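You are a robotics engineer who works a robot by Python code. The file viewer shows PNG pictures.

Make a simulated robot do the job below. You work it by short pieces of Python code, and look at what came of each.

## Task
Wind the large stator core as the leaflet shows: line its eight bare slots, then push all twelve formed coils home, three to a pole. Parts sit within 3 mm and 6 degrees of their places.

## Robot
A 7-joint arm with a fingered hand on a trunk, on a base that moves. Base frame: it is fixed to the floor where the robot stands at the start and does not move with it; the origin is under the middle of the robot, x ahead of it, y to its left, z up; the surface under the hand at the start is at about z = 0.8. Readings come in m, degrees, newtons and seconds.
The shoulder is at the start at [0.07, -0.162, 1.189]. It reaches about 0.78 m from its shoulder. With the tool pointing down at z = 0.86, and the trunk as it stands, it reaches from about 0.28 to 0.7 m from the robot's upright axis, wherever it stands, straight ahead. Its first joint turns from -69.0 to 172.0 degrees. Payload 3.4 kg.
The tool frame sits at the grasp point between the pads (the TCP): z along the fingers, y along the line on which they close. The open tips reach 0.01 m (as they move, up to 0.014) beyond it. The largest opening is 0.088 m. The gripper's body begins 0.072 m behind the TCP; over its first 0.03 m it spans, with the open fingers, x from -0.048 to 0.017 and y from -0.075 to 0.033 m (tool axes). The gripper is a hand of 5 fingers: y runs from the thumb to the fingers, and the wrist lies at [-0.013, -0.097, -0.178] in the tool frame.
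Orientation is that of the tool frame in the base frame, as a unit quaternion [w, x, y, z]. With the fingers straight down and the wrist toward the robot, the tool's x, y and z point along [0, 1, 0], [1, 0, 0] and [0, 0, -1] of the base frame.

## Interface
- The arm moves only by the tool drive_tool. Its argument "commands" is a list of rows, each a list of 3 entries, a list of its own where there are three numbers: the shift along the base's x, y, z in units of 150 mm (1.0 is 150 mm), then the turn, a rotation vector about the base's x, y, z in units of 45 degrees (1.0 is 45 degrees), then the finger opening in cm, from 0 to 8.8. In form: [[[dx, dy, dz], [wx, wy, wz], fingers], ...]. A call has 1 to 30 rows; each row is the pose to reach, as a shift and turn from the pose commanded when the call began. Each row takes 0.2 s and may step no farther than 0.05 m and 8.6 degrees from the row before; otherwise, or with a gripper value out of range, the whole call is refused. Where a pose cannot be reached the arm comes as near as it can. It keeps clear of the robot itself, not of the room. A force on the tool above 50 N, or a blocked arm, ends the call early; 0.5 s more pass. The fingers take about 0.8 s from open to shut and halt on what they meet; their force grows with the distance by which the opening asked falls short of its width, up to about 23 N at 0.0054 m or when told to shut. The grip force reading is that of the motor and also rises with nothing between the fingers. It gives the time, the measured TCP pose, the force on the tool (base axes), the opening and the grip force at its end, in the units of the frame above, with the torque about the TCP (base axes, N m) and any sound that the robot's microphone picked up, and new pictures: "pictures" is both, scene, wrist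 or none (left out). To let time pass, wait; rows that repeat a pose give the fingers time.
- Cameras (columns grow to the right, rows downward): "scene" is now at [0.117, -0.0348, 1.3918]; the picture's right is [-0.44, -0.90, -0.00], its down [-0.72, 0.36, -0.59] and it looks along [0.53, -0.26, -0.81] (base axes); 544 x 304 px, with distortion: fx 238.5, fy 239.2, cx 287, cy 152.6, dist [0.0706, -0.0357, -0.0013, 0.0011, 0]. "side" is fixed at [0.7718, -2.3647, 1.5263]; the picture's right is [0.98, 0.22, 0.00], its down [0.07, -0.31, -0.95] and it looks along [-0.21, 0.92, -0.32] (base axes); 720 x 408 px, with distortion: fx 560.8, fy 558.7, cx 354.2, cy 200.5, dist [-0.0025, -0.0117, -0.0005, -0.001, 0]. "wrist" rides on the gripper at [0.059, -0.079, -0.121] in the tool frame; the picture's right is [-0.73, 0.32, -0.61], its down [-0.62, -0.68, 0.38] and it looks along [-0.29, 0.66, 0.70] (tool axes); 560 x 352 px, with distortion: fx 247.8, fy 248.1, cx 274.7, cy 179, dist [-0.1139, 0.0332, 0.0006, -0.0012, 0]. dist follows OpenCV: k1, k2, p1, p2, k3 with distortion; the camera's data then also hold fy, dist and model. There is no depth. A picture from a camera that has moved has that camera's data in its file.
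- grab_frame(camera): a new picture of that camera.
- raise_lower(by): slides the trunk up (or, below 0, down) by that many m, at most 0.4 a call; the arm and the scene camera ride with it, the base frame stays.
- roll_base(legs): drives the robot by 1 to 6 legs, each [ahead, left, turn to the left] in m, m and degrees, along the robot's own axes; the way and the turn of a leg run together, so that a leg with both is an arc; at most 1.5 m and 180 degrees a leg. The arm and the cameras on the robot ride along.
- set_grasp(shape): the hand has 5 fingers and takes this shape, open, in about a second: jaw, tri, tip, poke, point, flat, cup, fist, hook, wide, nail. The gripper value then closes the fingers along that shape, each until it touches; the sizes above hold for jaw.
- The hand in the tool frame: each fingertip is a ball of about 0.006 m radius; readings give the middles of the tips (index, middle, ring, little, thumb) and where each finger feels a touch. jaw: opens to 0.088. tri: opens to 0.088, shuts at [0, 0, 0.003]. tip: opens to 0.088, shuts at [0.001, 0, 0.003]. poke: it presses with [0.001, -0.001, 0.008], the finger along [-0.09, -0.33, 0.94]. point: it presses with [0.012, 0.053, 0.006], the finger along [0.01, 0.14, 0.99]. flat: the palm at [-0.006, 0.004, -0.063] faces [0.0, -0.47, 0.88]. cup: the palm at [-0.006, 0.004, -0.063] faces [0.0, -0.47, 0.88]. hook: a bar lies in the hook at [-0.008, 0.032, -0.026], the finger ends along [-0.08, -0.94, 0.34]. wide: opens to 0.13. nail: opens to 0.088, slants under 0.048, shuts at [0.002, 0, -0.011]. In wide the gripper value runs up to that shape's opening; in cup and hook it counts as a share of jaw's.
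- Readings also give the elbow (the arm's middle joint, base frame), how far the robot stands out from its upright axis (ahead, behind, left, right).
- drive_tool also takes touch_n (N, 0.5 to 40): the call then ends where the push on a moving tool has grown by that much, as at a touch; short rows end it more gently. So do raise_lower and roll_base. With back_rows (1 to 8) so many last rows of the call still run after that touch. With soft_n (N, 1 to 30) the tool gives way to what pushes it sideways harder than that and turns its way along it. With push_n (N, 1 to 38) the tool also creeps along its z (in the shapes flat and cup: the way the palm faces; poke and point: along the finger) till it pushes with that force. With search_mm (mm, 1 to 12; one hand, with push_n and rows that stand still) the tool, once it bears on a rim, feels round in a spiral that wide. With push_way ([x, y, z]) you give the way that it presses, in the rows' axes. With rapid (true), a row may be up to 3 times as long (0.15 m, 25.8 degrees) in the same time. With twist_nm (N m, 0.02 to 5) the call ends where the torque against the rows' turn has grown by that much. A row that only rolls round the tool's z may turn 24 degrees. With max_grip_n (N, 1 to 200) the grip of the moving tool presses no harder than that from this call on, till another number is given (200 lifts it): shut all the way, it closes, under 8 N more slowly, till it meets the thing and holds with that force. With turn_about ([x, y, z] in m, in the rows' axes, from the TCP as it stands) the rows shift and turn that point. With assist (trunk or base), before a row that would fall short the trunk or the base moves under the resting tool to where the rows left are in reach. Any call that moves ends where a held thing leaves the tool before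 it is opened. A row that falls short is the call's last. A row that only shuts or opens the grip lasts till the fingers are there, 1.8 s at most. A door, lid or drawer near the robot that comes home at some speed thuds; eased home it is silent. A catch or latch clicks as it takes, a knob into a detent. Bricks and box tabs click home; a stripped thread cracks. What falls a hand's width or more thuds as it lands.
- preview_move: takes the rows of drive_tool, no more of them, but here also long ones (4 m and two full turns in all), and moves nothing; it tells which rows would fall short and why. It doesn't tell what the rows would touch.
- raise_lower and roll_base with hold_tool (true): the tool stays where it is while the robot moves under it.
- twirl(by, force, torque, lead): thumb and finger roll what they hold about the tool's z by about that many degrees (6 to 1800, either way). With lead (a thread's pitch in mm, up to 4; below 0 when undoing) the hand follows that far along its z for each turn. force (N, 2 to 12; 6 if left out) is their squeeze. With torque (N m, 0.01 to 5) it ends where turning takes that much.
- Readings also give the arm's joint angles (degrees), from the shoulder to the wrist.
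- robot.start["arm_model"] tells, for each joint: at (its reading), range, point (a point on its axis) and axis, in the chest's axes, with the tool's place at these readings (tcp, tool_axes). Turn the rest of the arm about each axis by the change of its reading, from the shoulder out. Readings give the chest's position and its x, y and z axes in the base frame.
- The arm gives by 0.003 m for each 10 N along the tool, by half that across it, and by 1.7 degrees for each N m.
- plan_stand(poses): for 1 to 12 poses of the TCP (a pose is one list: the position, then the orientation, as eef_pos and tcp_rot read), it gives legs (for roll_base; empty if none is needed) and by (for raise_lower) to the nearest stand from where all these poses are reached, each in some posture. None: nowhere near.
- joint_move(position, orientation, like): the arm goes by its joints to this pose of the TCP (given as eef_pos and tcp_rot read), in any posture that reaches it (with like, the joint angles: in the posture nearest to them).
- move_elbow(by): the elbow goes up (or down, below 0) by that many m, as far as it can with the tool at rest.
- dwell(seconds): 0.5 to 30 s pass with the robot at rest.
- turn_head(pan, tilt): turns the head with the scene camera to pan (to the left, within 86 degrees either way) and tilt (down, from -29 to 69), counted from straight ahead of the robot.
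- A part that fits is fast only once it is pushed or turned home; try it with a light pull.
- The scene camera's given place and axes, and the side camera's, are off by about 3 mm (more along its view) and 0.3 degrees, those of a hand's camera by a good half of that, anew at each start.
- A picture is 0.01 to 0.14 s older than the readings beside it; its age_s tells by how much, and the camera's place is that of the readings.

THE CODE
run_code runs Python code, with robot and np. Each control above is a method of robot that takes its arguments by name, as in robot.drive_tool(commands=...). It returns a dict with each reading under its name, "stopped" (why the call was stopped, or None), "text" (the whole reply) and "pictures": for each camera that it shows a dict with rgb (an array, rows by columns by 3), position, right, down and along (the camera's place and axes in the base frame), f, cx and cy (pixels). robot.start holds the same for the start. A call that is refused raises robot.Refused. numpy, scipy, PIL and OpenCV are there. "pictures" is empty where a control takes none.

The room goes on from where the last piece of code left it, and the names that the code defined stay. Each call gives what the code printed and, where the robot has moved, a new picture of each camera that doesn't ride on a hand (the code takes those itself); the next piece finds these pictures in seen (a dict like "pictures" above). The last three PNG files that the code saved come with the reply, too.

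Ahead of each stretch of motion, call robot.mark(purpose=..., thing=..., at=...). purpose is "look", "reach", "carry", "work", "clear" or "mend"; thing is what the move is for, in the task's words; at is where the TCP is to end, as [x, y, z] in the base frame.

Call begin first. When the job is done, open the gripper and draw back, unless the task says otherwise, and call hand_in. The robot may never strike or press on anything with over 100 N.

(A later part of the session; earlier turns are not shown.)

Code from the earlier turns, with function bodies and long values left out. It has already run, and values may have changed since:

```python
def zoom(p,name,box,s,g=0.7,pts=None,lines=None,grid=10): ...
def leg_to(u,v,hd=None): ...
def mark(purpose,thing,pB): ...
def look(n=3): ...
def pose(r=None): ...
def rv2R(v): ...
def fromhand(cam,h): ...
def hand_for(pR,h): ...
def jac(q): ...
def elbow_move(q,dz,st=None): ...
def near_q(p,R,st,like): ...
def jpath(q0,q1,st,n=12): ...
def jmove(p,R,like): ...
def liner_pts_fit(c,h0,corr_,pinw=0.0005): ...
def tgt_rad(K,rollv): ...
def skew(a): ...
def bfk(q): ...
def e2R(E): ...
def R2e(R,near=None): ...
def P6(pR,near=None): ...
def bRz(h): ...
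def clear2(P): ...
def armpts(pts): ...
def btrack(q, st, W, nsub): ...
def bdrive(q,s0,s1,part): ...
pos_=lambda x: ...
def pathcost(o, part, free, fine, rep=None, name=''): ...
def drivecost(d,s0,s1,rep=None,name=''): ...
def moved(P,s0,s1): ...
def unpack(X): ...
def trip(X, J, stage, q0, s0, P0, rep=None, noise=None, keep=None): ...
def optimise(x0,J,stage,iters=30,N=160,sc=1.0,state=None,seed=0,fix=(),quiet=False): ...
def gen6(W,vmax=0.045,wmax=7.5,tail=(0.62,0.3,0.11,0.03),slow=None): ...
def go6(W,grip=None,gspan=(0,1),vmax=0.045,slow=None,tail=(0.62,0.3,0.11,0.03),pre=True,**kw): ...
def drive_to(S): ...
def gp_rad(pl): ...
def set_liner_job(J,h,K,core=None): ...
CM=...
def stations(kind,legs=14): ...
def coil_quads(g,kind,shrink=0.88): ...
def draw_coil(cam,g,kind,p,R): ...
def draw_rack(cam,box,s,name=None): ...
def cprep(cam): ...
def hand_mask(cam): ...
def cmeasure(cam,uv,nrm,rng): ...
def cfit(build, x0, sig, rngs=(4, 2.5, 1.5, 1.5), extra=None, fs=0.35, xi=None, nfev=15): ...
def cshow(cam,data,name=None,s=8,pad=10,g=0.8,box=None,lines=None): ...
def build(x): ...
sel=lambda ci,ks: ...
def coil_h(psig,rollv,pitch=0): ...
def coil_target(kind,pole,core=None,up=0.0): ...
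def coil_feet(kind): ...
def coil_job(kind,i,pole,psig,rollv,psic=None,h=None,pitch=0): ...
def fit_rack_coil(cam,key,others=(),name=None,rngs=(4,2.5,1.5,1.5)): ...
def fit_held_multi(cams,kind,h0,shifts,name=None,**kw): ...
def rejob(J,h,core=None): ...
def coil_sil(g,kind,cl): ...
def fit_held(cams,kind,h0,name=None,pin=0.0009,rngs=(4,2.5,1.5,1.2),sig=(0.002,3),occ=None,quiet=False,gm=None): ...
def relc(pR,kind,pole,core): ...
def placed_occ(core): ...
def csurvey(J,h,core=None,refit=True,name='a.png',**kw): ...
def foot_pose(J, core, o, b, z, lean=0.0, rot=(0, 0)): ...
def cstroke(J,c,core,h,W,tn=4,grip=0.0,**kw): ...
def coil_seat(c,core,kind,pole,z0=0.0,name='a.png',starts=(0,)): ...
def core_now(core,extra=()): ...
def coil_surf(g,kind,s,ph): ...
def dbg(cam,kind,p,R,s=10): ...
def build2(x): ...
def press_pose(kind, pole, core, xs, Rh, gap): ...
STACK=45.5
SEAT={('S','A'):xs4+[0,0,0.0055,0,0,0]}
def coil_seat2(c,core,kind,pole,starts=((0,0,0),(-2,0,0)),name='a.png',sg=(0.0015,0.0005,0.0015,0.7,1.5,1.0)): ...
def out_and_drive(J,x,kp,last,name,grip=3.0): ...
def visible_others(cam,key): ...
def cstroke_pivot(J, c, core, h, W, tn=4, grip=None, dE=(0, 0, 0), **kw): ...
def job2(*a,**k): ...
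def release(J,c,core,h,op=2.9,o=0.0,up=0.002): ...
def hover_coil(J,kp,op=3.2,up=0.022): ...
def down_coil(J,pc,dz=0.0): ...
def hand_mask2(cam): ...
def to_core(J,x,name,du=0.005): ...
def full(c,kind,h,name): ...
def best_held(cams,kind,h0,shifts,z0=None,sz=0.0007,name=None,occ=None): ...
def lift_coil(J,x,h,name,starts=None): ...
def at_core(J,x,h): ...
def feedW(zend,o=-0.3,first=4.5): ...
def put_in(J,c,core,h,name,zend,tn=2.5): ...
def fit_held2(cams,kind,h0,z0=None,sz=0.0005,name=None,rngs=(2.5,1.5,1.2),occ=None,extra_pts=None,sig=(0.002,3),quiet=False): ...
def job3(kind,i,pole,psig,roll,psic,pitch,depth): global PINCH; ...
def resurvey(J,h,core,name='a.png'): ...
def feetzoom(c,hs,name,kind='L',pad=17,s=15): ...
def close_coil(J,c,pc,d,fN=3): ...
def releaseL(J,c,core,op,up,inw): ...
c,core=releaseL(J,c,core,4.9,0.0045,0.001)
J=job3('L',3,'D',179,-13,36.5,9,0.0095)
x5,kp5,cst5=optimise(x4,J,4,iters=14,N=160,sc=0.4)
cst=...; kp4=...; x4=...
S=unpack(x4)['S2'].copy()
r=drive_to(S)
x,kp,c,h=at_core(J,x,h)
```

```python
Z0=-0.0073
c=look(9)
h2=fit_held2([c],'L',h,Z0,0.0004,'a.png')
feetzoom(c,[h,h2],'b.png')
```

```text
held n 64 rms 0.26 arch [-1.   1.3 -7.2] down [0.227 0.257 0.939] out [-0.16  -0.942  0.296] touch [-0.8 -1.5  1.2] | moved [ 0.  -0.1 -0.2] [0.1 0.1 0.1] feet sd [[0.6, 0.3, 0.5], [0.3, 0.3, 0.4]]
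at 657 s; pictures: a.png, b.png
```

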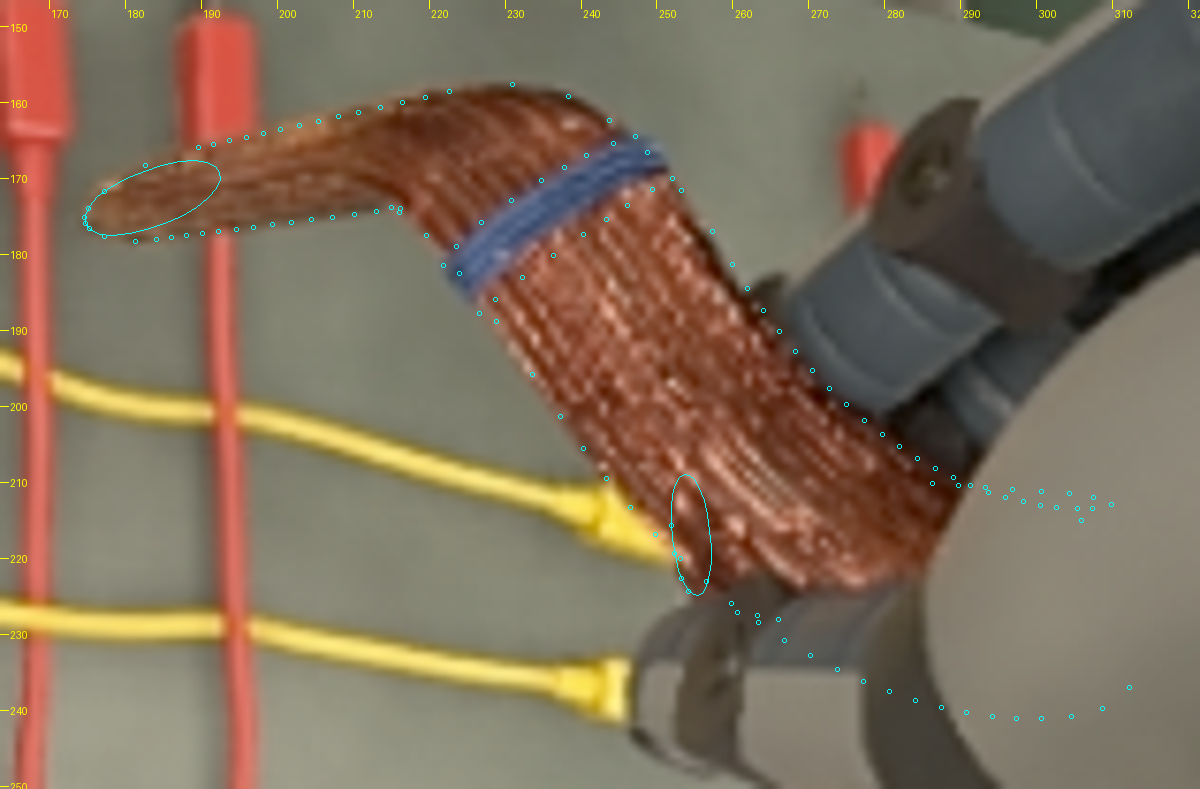

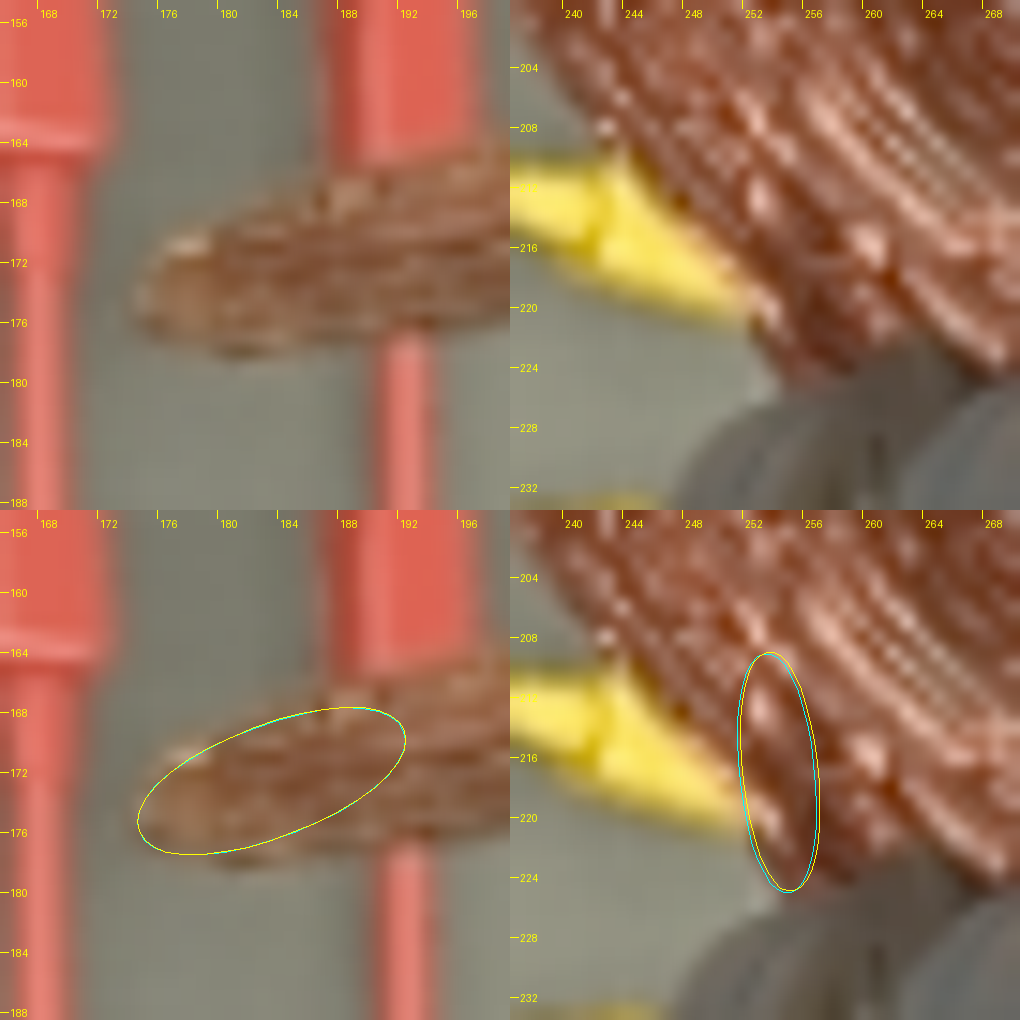

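```python
h=h2; J['h']=h; rejob(J,h); x,kp,cst=optimise(x,J,5,iters=4,N=100,sc=0.15); print(kp['approach'].round(3))
mark('carry','large coil 4',J['Tp'][:3])
r=go6(kp['approach'][:-1])
c,core,h=resurvey(J,h,core); feetzoom(c,[h],'b.png')
```

```text
cost 24.5
approach  rows 17 m 12 fine 25 rate 12 ac 0.040 hc 0.033/0.074 err 0.0013 q [-39, 113, -52, 76, 44, 10, 95]
{'V1': [0.577, 0.09, 0.975, 66.755, -4.202, -20.967], 'C1': [0.455, -0.241, 0.985, 106.491, -9.021, -7.385], 'S1': [-0.026, -1.168, 76.955], 'C2': [0.511, -0.026, 1.004, 154.768, -10.284, 5.541], 'S2': [-0.087, 0.128, 65.56], 'V2': [0.545, -0.038, 1.069, 79.97, -14.057, 7.83]}
[[  0.418  -0.043   1.004 141.434 -10.113   5.234]
 [  0.545  -0.038   1.069  79.97  -14.057   7.83 ]
 [  0.611  -0.022   0.965  27.981 -13.119  15.309]
 [  0.611  -0.022   0.945  27.981 -13.119  15.309]
 [  0.611  -0.022   0.885  27.981 -13.119  15.309]]
model {'n': 19, 'm': 11, 'step': 9, 'ac': np.float64(0.035), 'hc': np.float64(0.074), 'err': np.float64(0.0), 'q': [-32, 122, -62, 81, 45, 15, 98]}
preview: every row is in reach
t 661.6 stop None | p [ 0.6133 -0.0197  0.9441] psi 24.5 z [-0.131 -0.311 -0.941] | F [ 0.3 -0.9 -2. ] | w 0.0001 gf 2.9 | q [-31, 123, -62, 82, 46, 15, 97] | st [-0.072  0.1   63.388  1.217]
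    {'touch': [[0.0081, 0.0081, -0.0126], [-0.009, 0.0159, -0.0099], None, None, [0.0006, -0.0084, -0.0074]]}
held n 61 rms 0.23 arch [-0.7  1.6 -7.3] down [0.26 0.26 0.93] out [-0.163 -0.937  0.308] touch [-1.  -1.1  1.6] | moved [ 0.2  0.3 -0.1] [-1.9  0.6  0.3] feet sd [[0.5, 0.4, 0.5], [0.4, 0.4, 0.4]]
core n 152 rms 0.17 [0.6647 0.0187 0.8622] yaw 37.51 [-0.0008  0.0004]
feet (out,aside,over core top) mm [[-4.5, -4.1, 11.5], [-4.1, -4.0, 14.6]] rot [-2.2  0.8  0.3]
at 662 s; pictures: scene, side, a.png, b.png
```

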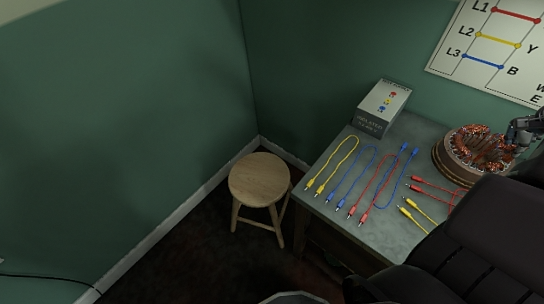

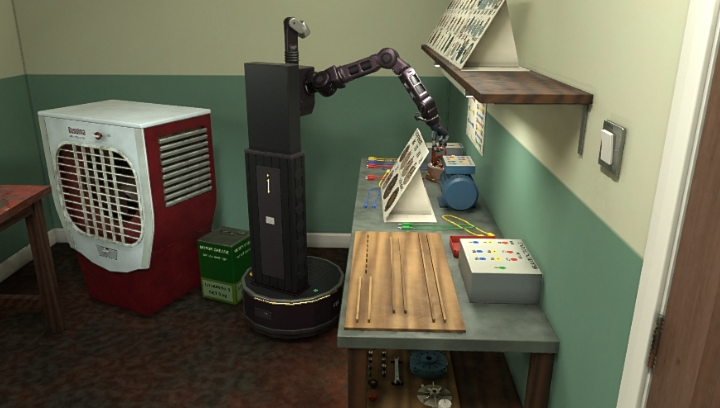

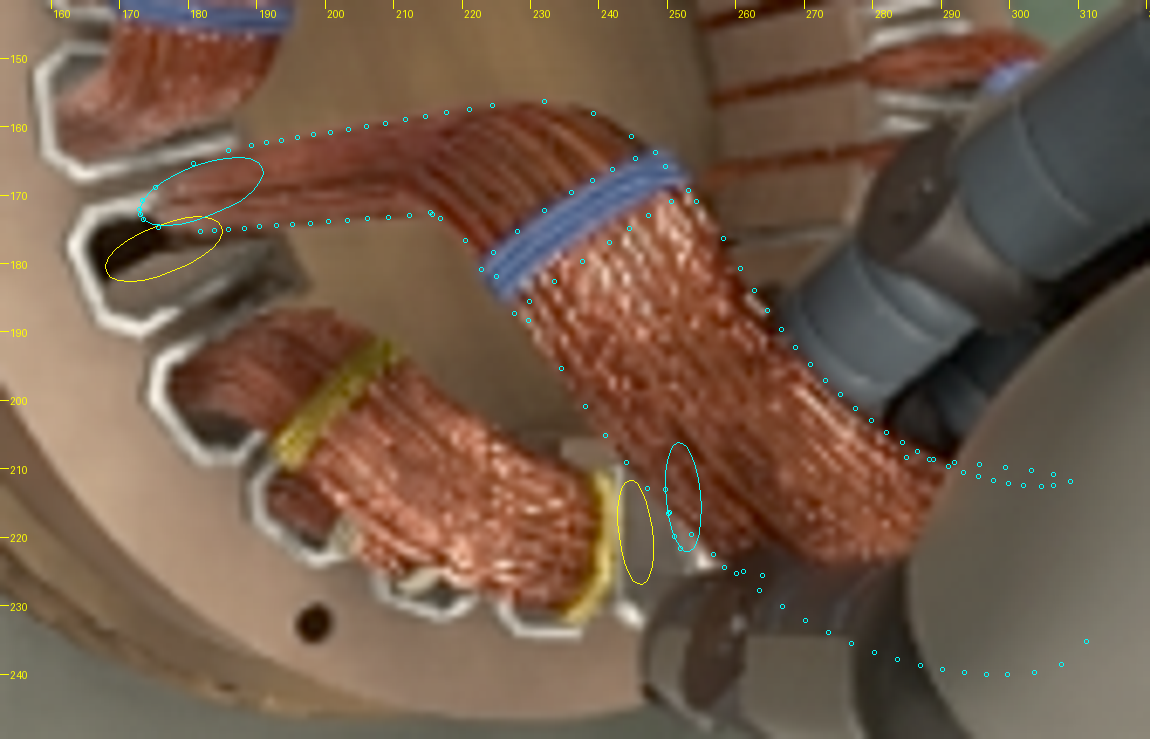

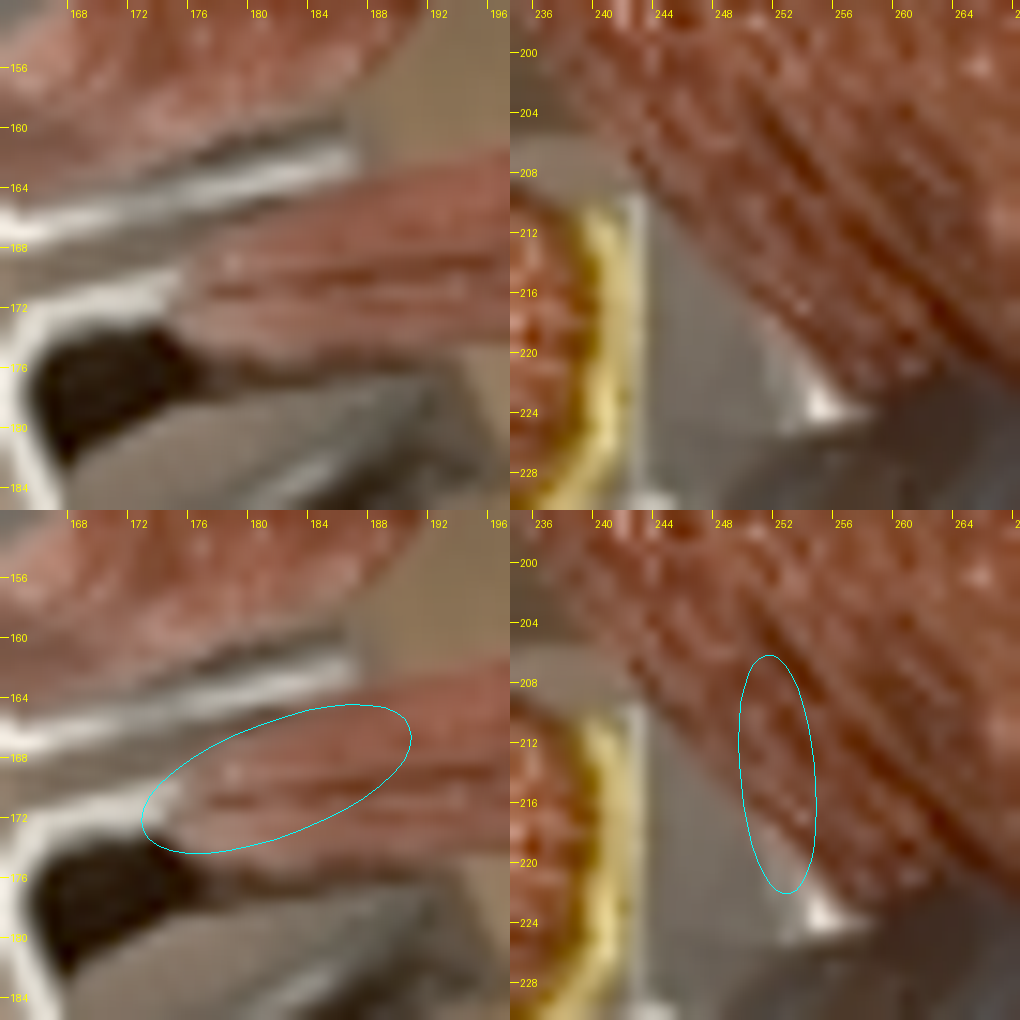

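```python
c=look(9)
hs=[]
for rv in [(0,0,0),(1.9,0,0),(1.9,1.5,0),(1,2,0)]:
    hh0=(h[0].copy(), h[1]@rv2R(rv))
    hh=fit_held2([c],'L',hh0,Z0,0.0004,None,extra_pts=[(-4.,(-1,0),-174.7,0.25),(-4.,(0,1),175.0,0.3)],rngs=(3,2,1.5,1.2)); relc(fromhand(c,hh),'L','D',core); hs.append(hh)
feetzoom(c,[hs[0],hs[2]],'b.png'); full(c,'L',hs[2],'a.png')
```

```text
held n 62 rms 0.26 arch [-0.8  1.9 -7.4] down [0.247 0.276 0.929] out [-0.17  -0.932  0.322] touch [-0.7 -1.2  1.6] | moved [-0.1  0.3 -0.1] [0.9 0.7 0.6] feet sd [[0.4, 0.2, 0.5], [0.2, 0.2, 0.4]]
feet (out,aside,over core top) mm [[-6.1, -2.8, 12.3], [-4.9, -2.8, 14.1]] rot [-1.3  1.5  0.9]
held n 57 rms 0.25 arch [-0.2  2.1 -7.3] down [0.236 0.275 0.932] out [-0.171 -0.932  0.319] touch [-0.4 -0.7  1.9] | moved [ 0.5  0.5 -0. ] [-0.4  0.6  0.6] feet sd [[0.4, 0.2, 0.5], [0.2, 0.2, 0.4]]
feet (out,aside,over core top) mm [[-6.2, -2.5, 12.5], [-4.9, -2.5, 13.4]] rot [-0.7  1.4  0.9]
held n 62 rms 0.26 arch [-0.8  1.9 -7.4] down [0.247 0.276 0.929] out [-0.17  -0.931  0.322] touch [-0.7 -1.2  1.6] | moved [-0.1  0.3 -0.1] [-1.  -0.8  0.6] feet sd [[0.4, 0.2, 0.5], [0.2, 0.2, 0.4]]
feet (out,aside,over core top) mm [[-6.1, -2.8, 12.3], [-4.9, -2.8, 14.1]] rot [-1.3  1.5  0.9]
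held n 62 rms 0.26 arch [-0.8  1.9 -7.4] down [0.247 0.276 0.929] out [-0.17  -0.931  0.322] touch [-0.7 -1.2  1.6] | moved [-0.1  0.3 -0.1] [-0.1 -1.3  0.6] feet sd [[0.4, 0.2, 0.5], [0.2, 0.2, 0.4]]
feet (out,aside,over core top) mm [[-6.1, -2.8, 12.3], [-4.9, -2.8, 14.1]] rot [-1.3  1.5  0.9]
at 662 s; pictures: b.png, a.png
```

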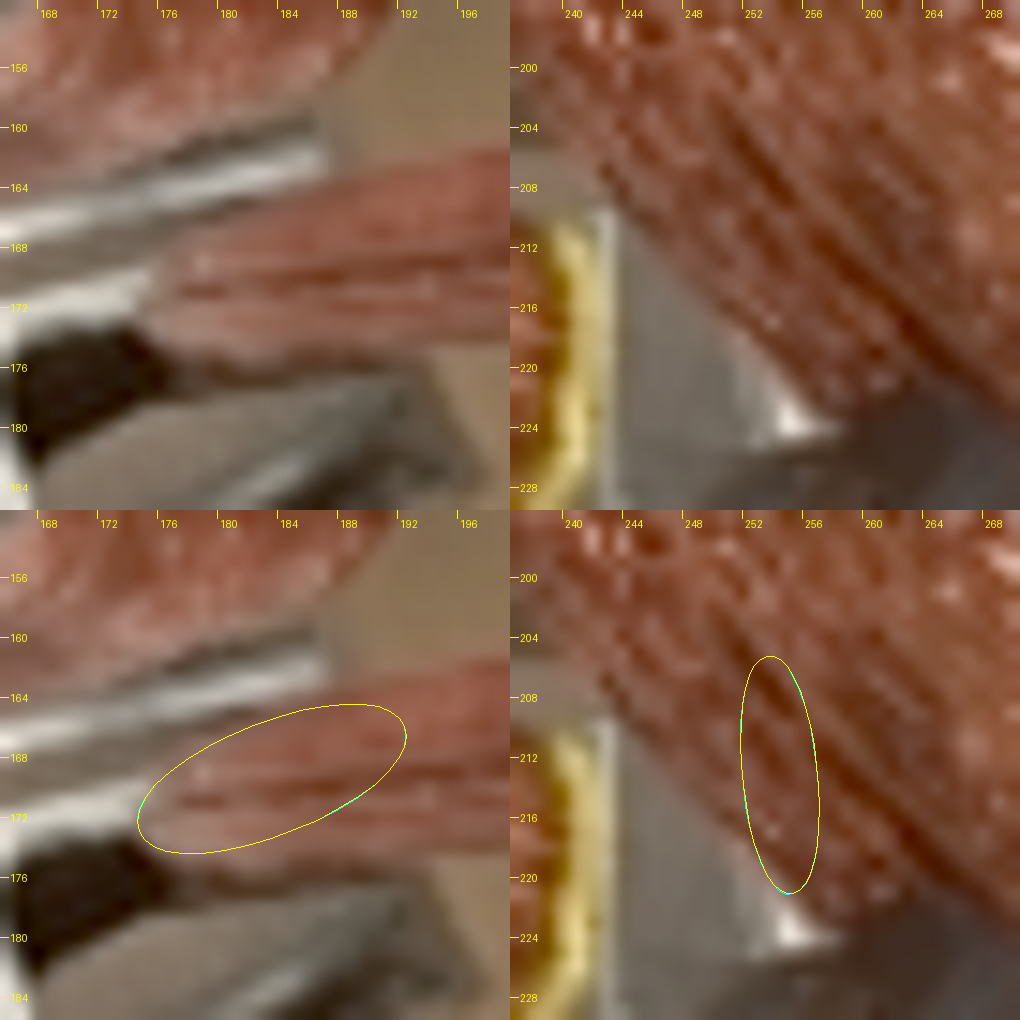

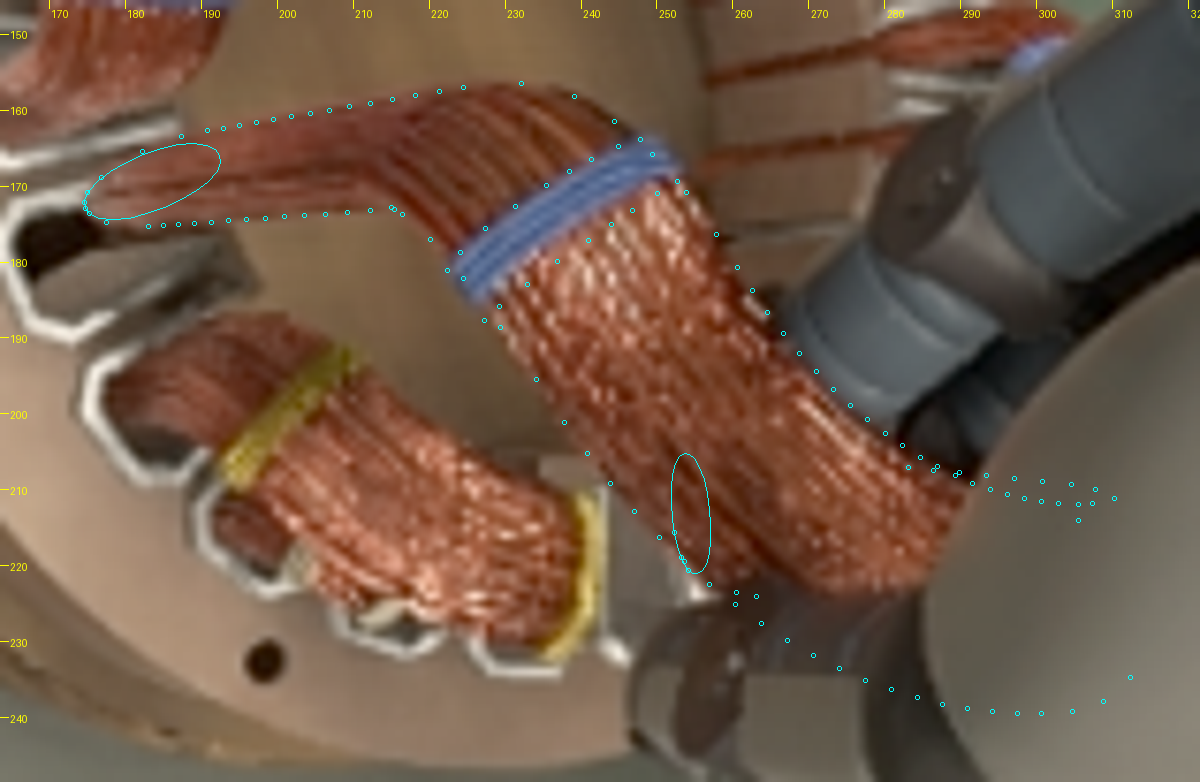

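```python
h=hs[0]; J['h']=h
r=cstroke(J,c,core,h,[(-1.5,-0.5,11,0),(0,0,8,0),(0,0,6,0),(0,0,6,0)],tn=2.5)
c,core,h=csurvey(J,h,core,False,'a.png'); feetzoom(c,[h],'b.png')
```

```text
t 662.8 stop None | p [ 0.61   -0.0237  0.9377] psi 23.1 z [-0.146 -0.349 -0.926] | F [-1.   0.8 -1.1] | w 0.0001 gf 3.1 | q [-35, 123, -61, 82, 46, 14, 99] | st [-0.072  0.1   63.388  1.217]
    {'touch': [[0.0078, 0.0075, -0.0121], [-0.009, 0.0158, -0.0095], None, None, [0.0018, -0.0077, -0.0075]]}
core n 169 rms 0.16 [0.6643 0.0182 0.861 ] yaw 37.65 [0.0017 0.0012]
feet (out,aside,over core top) mm [[1.3, 0.3, 7.4], [1.1, 0.3, 7.0]] rot [ 0.3 -0.3 -0.2]
at 663 s; pictures: scene, side, a.png, b.png
```

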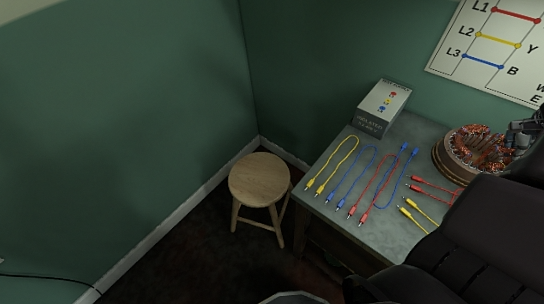

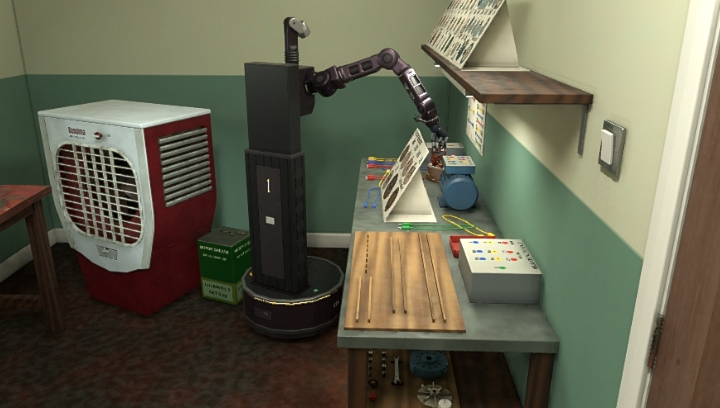

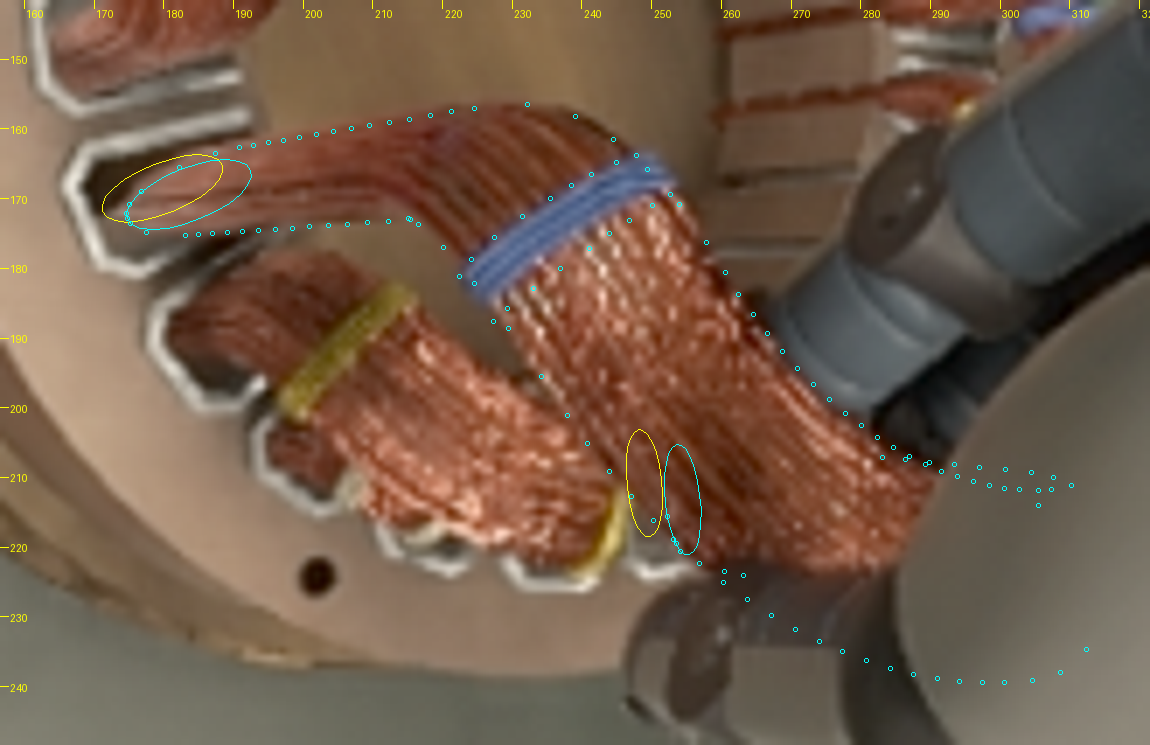

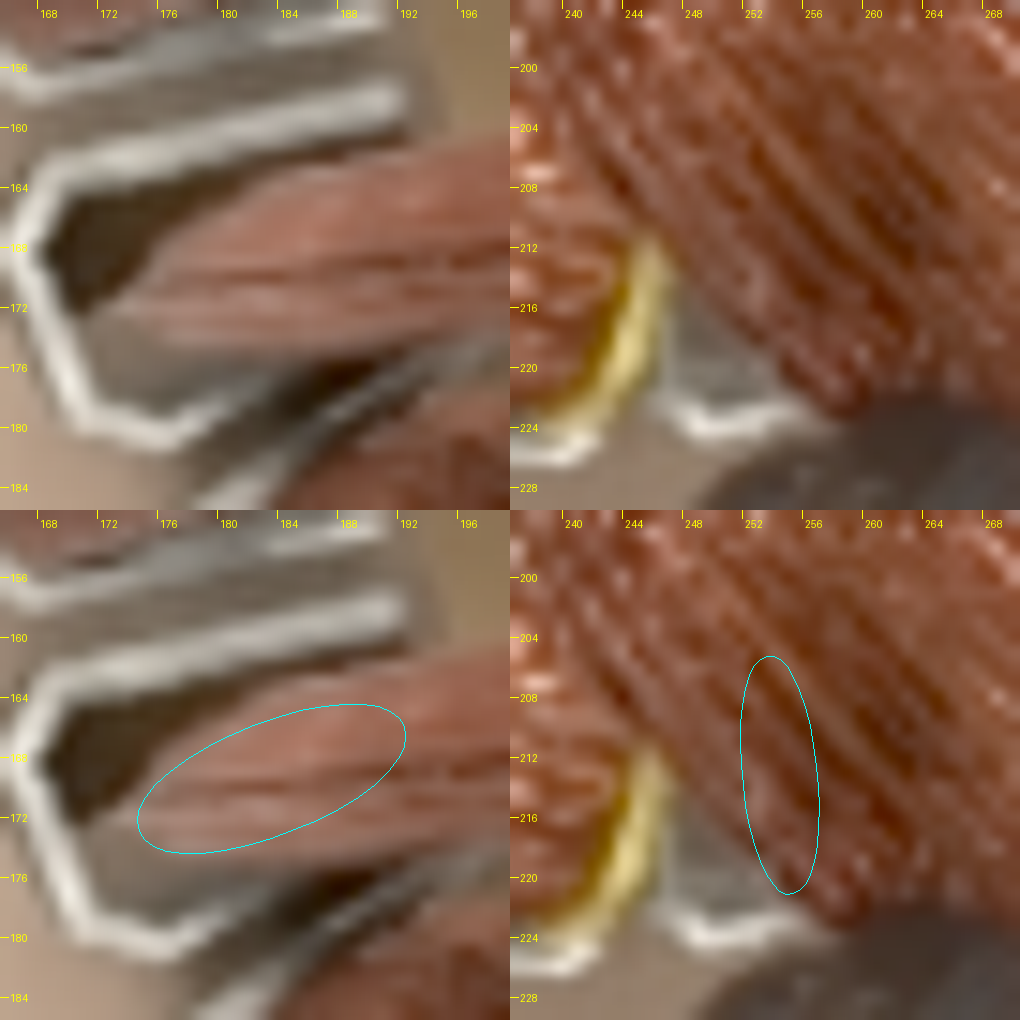

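```python
c=look(9)
hh=fit_held2([c],'L',h,Z0,0.0004,None,extra_pts=[(-4.,(-1,0),-174.2,0.3),(-4.,(0,1),174.0,0.4)],rngs=(2,1.5,1.2)); relc(fromhand(c,hh),'L','D',core)
hh2=fit_held2([c],'L',h,Z0,0.0004,None,rngs=(2,1.5,1.2)); relc(fromhand(c,hh2),'L','D',core)
feetzoom(c,[hh,hh2],'b.png'); print(feedW(-29.5,0,4.8))
```

```text
held n 70 rms 0.26 arch [-0.7  1.9 -7.3] down [0.256 0.279 0.926] out [-0.171 -0.93   0.327] touch [-0.9 -1.6  1.4] | moved [ 0.1 -0.   0.1] [-0.5  0.3  0.1] feet sd [[0.4, 0.2, 0.5], [0.2, 0.2, 0.4]]
feet (out,aside,over core top) mm [[0.9, -0.5, 7.1], [0.8, -0.5, 7.3]] rot [-0.2  0.  -0. ]
held n 68 rms 0.24 arch [-0.8  1.8 -7.3] down [0.256 0.28  0.925] out [-0.165 -0.93   0.327] touch [-1.  -1.6  1.3] | moved [ 0.  -0.1  0.1] [-0.5  0.4 -0.2] feet sd [[0.4, 0.5, 0.5], [0.4, 0.5, 0.4]]
feet (out,aside,over core top) mm [[1.1, -0.4, 7.2], [0.6, -0.4, 7.4]] rot [-0.2  0.1 -0.4]
[(0, 0, 4.8, 0), (0, 0, 2.5, 0), (0, 0, 0, 0), (0, 0, -3.5, 0), (0, 0, -8, 0), (0, 0, -13, 0), (0, 0, -18, 0), (0, 0, -23, 0), (0, 0, -27.5, 0), (0, 0, -29.5, 0)]
at 663 s; pictures: b.png
```

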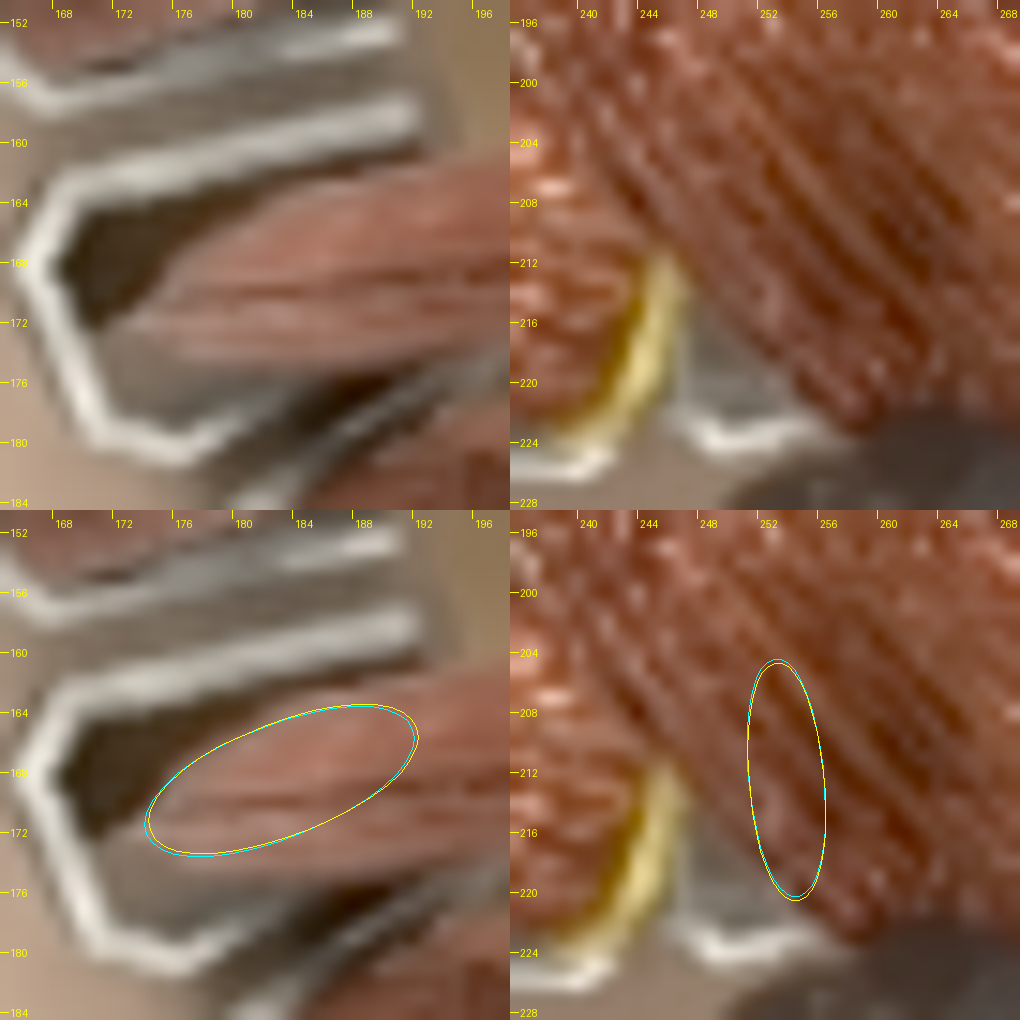

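```python
h=hh; J['h']=h
ft=np.array(c['r']['fingertips'])
pM,RM=coil_target('M','D',core); 
ss=np.linspace(-4,4,161); ph2=np.linspace(0,2*np.pi,37)
SM=np.vstack([coil_surf(CM,'M',np.full(37,s_),ph2)/1000 for s_ in ss])@RM.T+pM
pS,RS=coil_target('S','D',core); SS=np.vstack([coil_surf(CM,'S',np.full(37,s_),ph2)/1000 for s_ in ss])@RS.T+pS
pL,RL=coil_target('L','D',core)
for z in (-23,-26,-28,-29.5,-31,-33):
    hp=hand_for(foot_pose(J,core,0,0,z),h); T=ft@hp[1].T+hp[0]
    print(z,[(round(np.linalg.norm(SM-t,axis=1).min()*1000-6,1),round(np.linalg.norm(SS-t,axis=1).min()*1000-6,1)) for t in T[[0,1,4]]],((T[[0,1,4]]-pL)@RL*1000).round(1).tolist())
print(STACK)
```

```text
-23 [(np.float64(9.5), np.float64(19.6)), (np.float64(14.8), np.float64(25.3)), (np.float64(18.4), np.float64(27.8))] [[-2.6, -5.5, 8.5], [0.9, 8.8, 13.8], [13.4, -1.8, 15.6]]
-26 [(np.float64(6.5), np.float64(16.6)), (np.float64(11.8), np.float64(22.4)), (np.float64(15.6), np.float64(24.9))] [[-2.6, -5.5, 5.5], [0.9, 8.8, 10.8], [13.4, -1.8, 12.6]]
-28 [(np.float64(4.5), np.float64(14.6)), (np.float64(9.8), np.float64(20.5)), (np.float64(13.7), np.float64(23.0))] [[-2.6, -5.5, 3.5], [0.9, 8.8, 8.8], [13.4, -1.8, 10.6]]
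-29.5 [(np.float64(3.0), np.float64(13.2)), (np.float64(8.3), np.float64(19.0)), (np.float64(12.3), np.float64(21.5))] [[-2.6, -5.5, 2.0], [0.9, 8.8, 7.3], [13.4, -1.8, 9.1]]
-31 [(np.float64(1.5), np.float64(11.7)), (np.float64(6.8), np.float64(17.5)), (np.float64(10.9), np.float64(20.1))] [[-2.6, -5.5, 0.5], [0.9, 8.8, 5.8], [13.4, -1.8, 7.6]]
-33 [(np.float64(-0.5), np.float64(9.7)), (np.float64(4.8), np.float64(15.6)), (np.float64(9.1), np.float64(18.2))] [[-2.6, -5.5, -1.5], [0.9, 8.8, 3.8], [13.4, -1.8, 5.6]]
45.5
at 663 s; pictures: none, as the robot has not moved
```

```python
mark('work','large coil 4',hand_for(foot_pose(J,core,0,0,-29),h)[0])
r=cstroke(J,c,core,h,feedW(-29,0,5.0),tn=2.5)
c,core,h=csurvey(J,h,core,False,'a.png')
```

```text
t 665.1 stop None | p [ 0.6104 -0.0239  0.9018] psi 22.9 z [-0.146 -0.349 -0.925] | F [ 0.3  0.6 -0.7] | w 0.0001 gf 3.1 | q [-38, 118, -55, 79, 45, 10, 98] | st [-0.072  0.1   63.388  1.217]
    {'touch': [[0.0082, 0.0082, -0.0137], [-0.0089, 0.0155, -0.011], None, None, [0.0003, -0.0069, -0.0078]]}
core n 144 rms 0.18 [0.664  0.0187 0.8607] yaw 37.52 [-0.      0.0013]
feet (out,aside,over core top) mm [[0.7, 0.7, -28.4], [0.7, 0.7, -28.2]] rot [-0.2 -0.1 -0. ]
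at 665 s; pictures: scene, side, a.png
```

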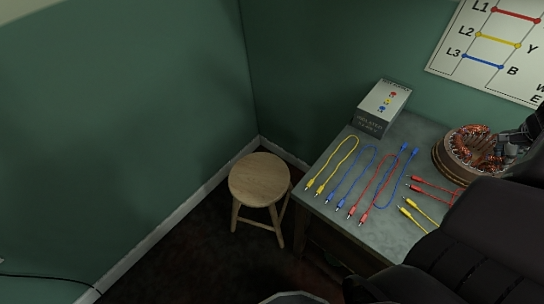

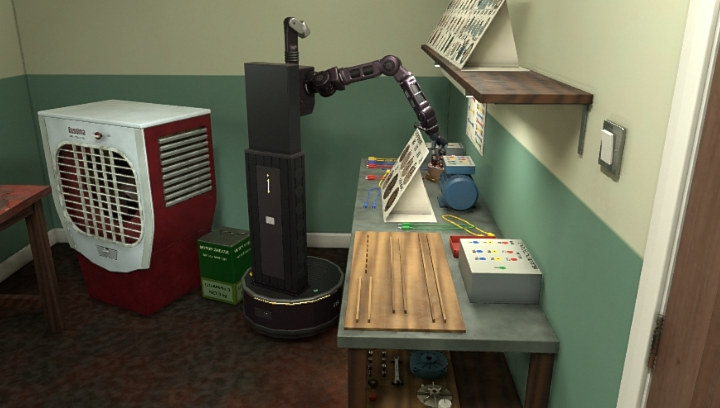

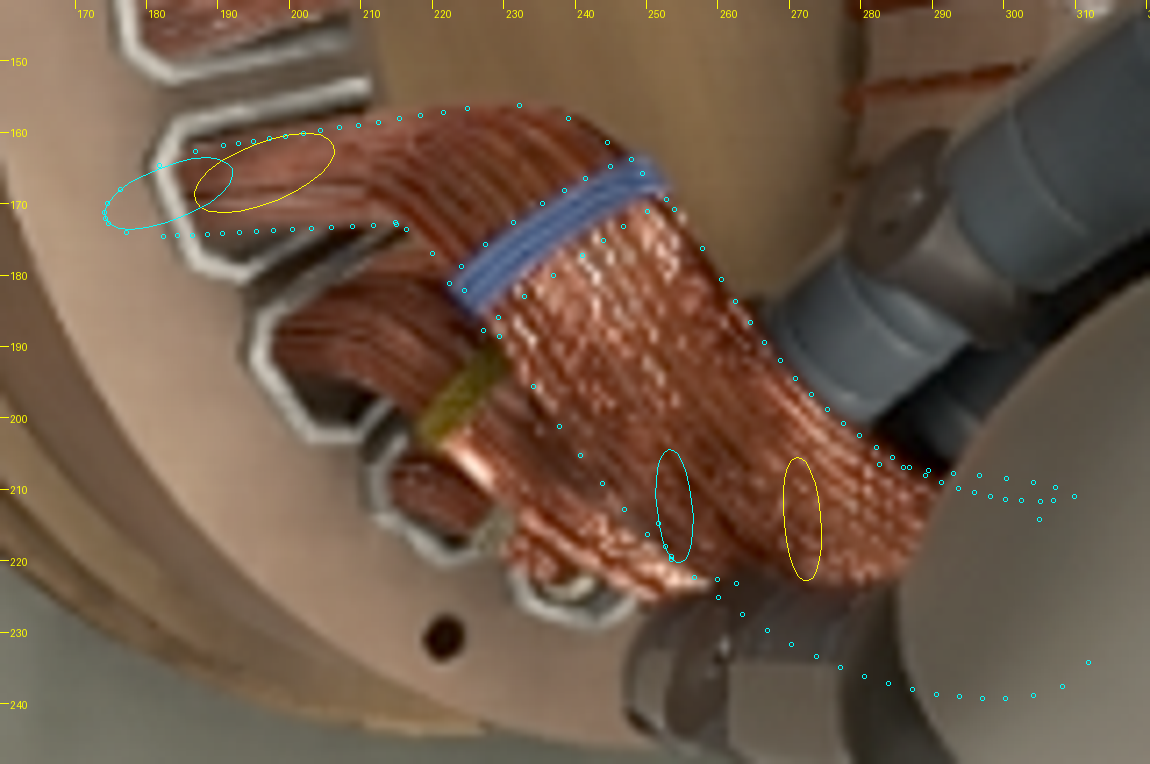

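```python
mark('clear','large coil 4',pose()[0]+[0,0,0.003])
c,core=releaseL(J,c,core,4.5,0.003,0.002)
```

```text
t 667.1 stop None | p [ 0.6114 -0.0219  0.906 ] psi 23.1 z [-0.144 -0.349 -0.926] | F [-0.   0.5 -0.8] | w 0.0434 gf 0.2 | q [-39, 118, -55, 79, 45, 11, 98] | st [-0.072  0.1   63.386  1.217]
None
core n 146 rms 0.17 [0.6646 0.0179 0.8621] yaw 37.58 [-0.      0.0019]
coil L D off mm [-0.68 -0.14 -0.74] rot [ 0.  -0.5 -0.5] n 44 rms 0.25 sd [0.19 0.37 0.69] [0.6 0.6 0.2]
tips [[-23.0, 0.1, 1.3], [-21.2, 13.4, 5.0], [29.3, -5.4, 19.9]]
at 667 s; pictures: scene, side, a.png
```

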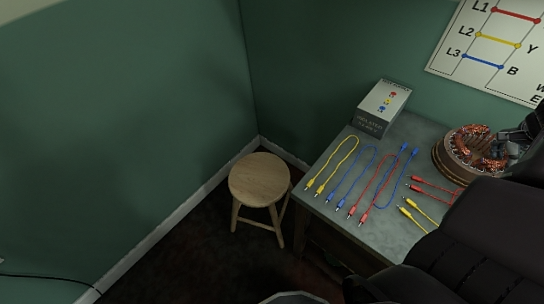

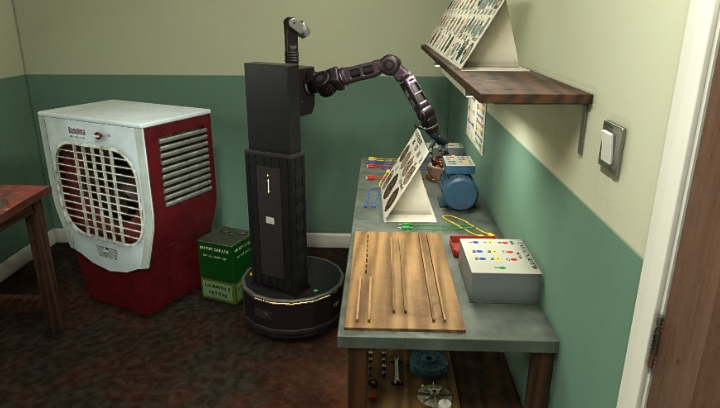

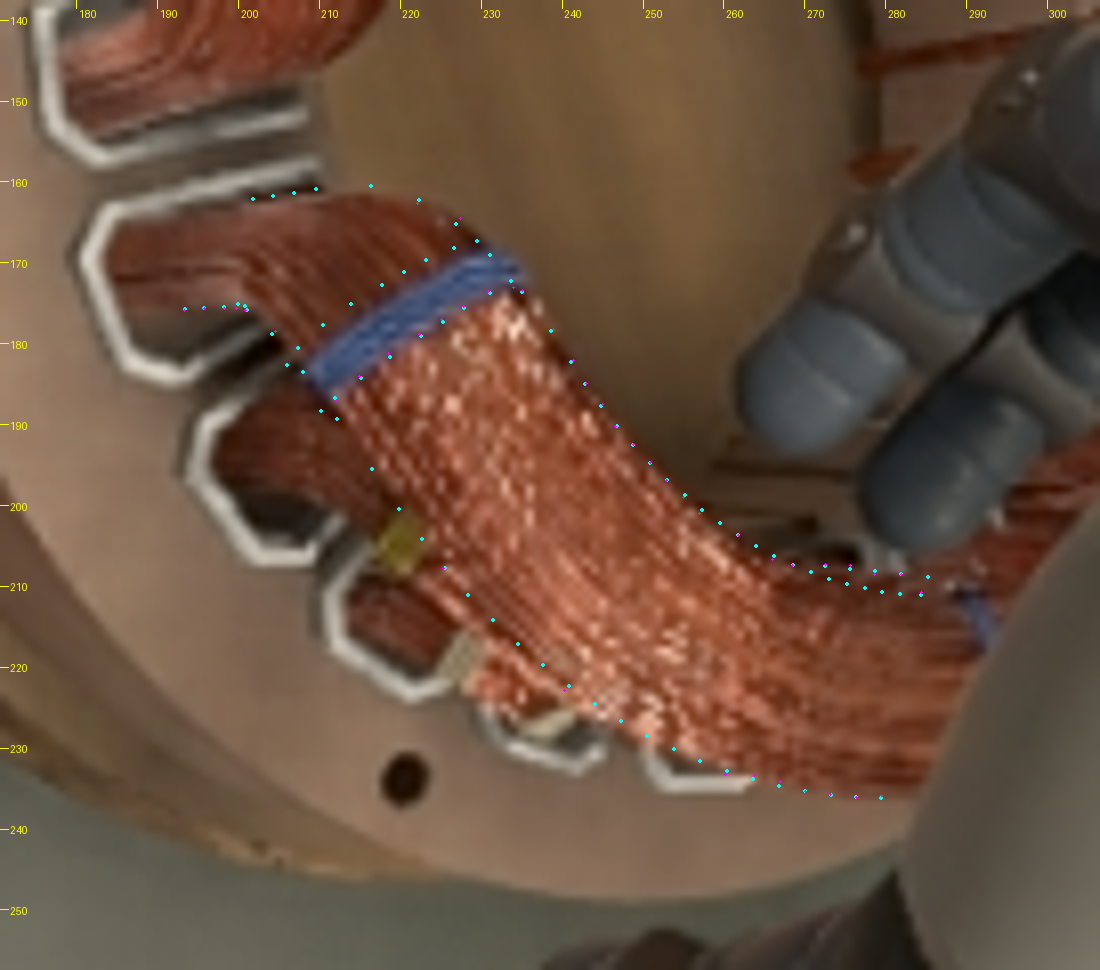

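```python
zoom(c,'a.png',(130,30,400,270),4.2,g=0.8)
print({k:(v if not isinstance(v,tuple) else [np.round(a,4) if np.ndim(a)<2 else '..' for a in v]) for k,v in SEAT.items()})
```

```text
{('S', 'A'): array([-0.0014, -0.0001, -0.0002,  0.1296, -0.6662, -1.0517]), ('S', 'B'): array([ 0.0004,  0.0005, -0.0008, -0.0627, -0.048 ,  0.5599]), ('S', 'C'): array([ 0.0008,  0.0002, -0.0003,  0.268 , -0.6751, -0.271 ]), ('S', 'D'): array([-0.    , -0.0001, -0.001 , -0.0548,  0.8574, -0.2863]), ('M', 'D'): array([-0.0005,  0.0004,  0.0004, -0.0193, -0.266 , -0.7697]), ('M', 'A'): array([ 0.0001, -0.0001, -0.0007, -0.2081,  1.0735,  0.0183]), ('M', 'B'): array([-0.0008, -0.    , -0.0005, -0.1169, -0.0163,  0.3815]), ('M', 'C'): array([-0.0006,  0.0003, -0.0003,  0.4732, -1.1229,  1.5916]), ('L', 'C'): array([ 0.0018, -0.0001, -0.0017, -0.1125,  0.0635, -0.7074]), ('L', 'B'): array([-0.0014, -0.    , -0.0007,  0.3589,  1.4712,  0.3865]), ('L', 'A'): array([-0.0001, -0.0001, -0.0018,  0.1395,  1.5465,  0.9437]), ('L', 'D'): array([-0.0007, -0.0001, -0.0007,  0.0286, -0.5463, -0.5269])}
at 667 s; pictures: a.png
```

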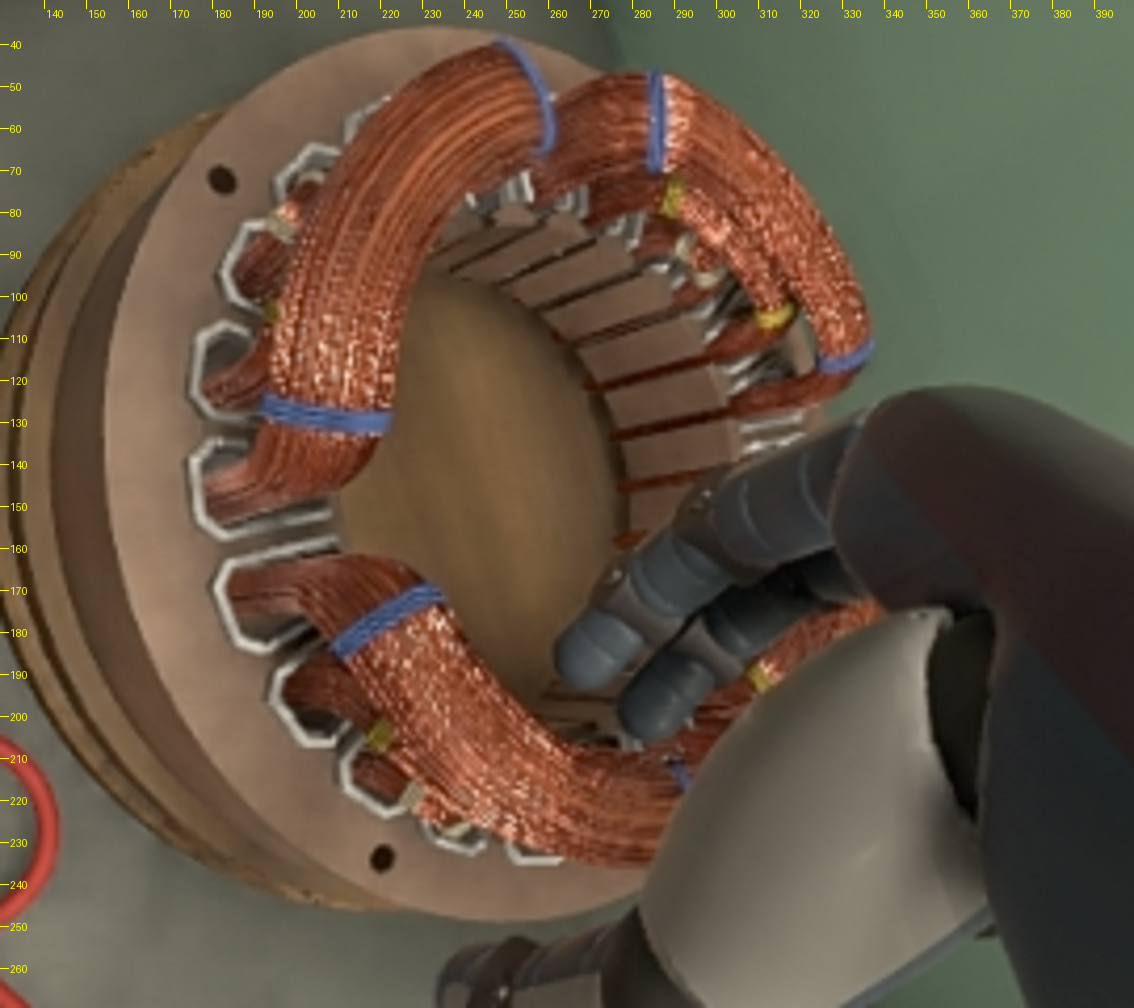

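```python
c=look(9); c['mask']=hand_mask(c)
for k,p_,nm in [('L','C','a.png'),('L','A','b.png'),('M','A',None),('S','A',None)]:
    try: coil_seat2(c,core,k,p_,starts=((0,0,0),(-2,0,0),(2,0,0)),name=nm)
    except Exception as e: print(k,p_,e)
```

```text
coil L C off mm [ 1.02  0.14 -1.77] rot [0.1 0.6 0.1] n 65 rms 0.28 sd [0.14 0.3  0.58] [0.5 0.6 0.2]
coil L A off mm [-0.46 -0.24 -1.31] rot [0.4 1.2 0.8] n 78 rms 0.23 sd [0.52 0.35 0.45] [0.3 0.6 0.4]
coil M A off mm [-1.64 -0.15 -0.89] rot [-0.2  0.2  0.2] n 32 rms 0.23 sd [0.58 0.4  0.6 ] [0.5 1.3 0.6]
coil S A off mm [ 0.58  0.15 -0.01] rot [-0.  -0.1 -0.2] n 15 rms 0.30 sd [0.7  0.41 0.72] [0.7 1.5 1. ]
at 667 s; pictures: a.png, b.png
```

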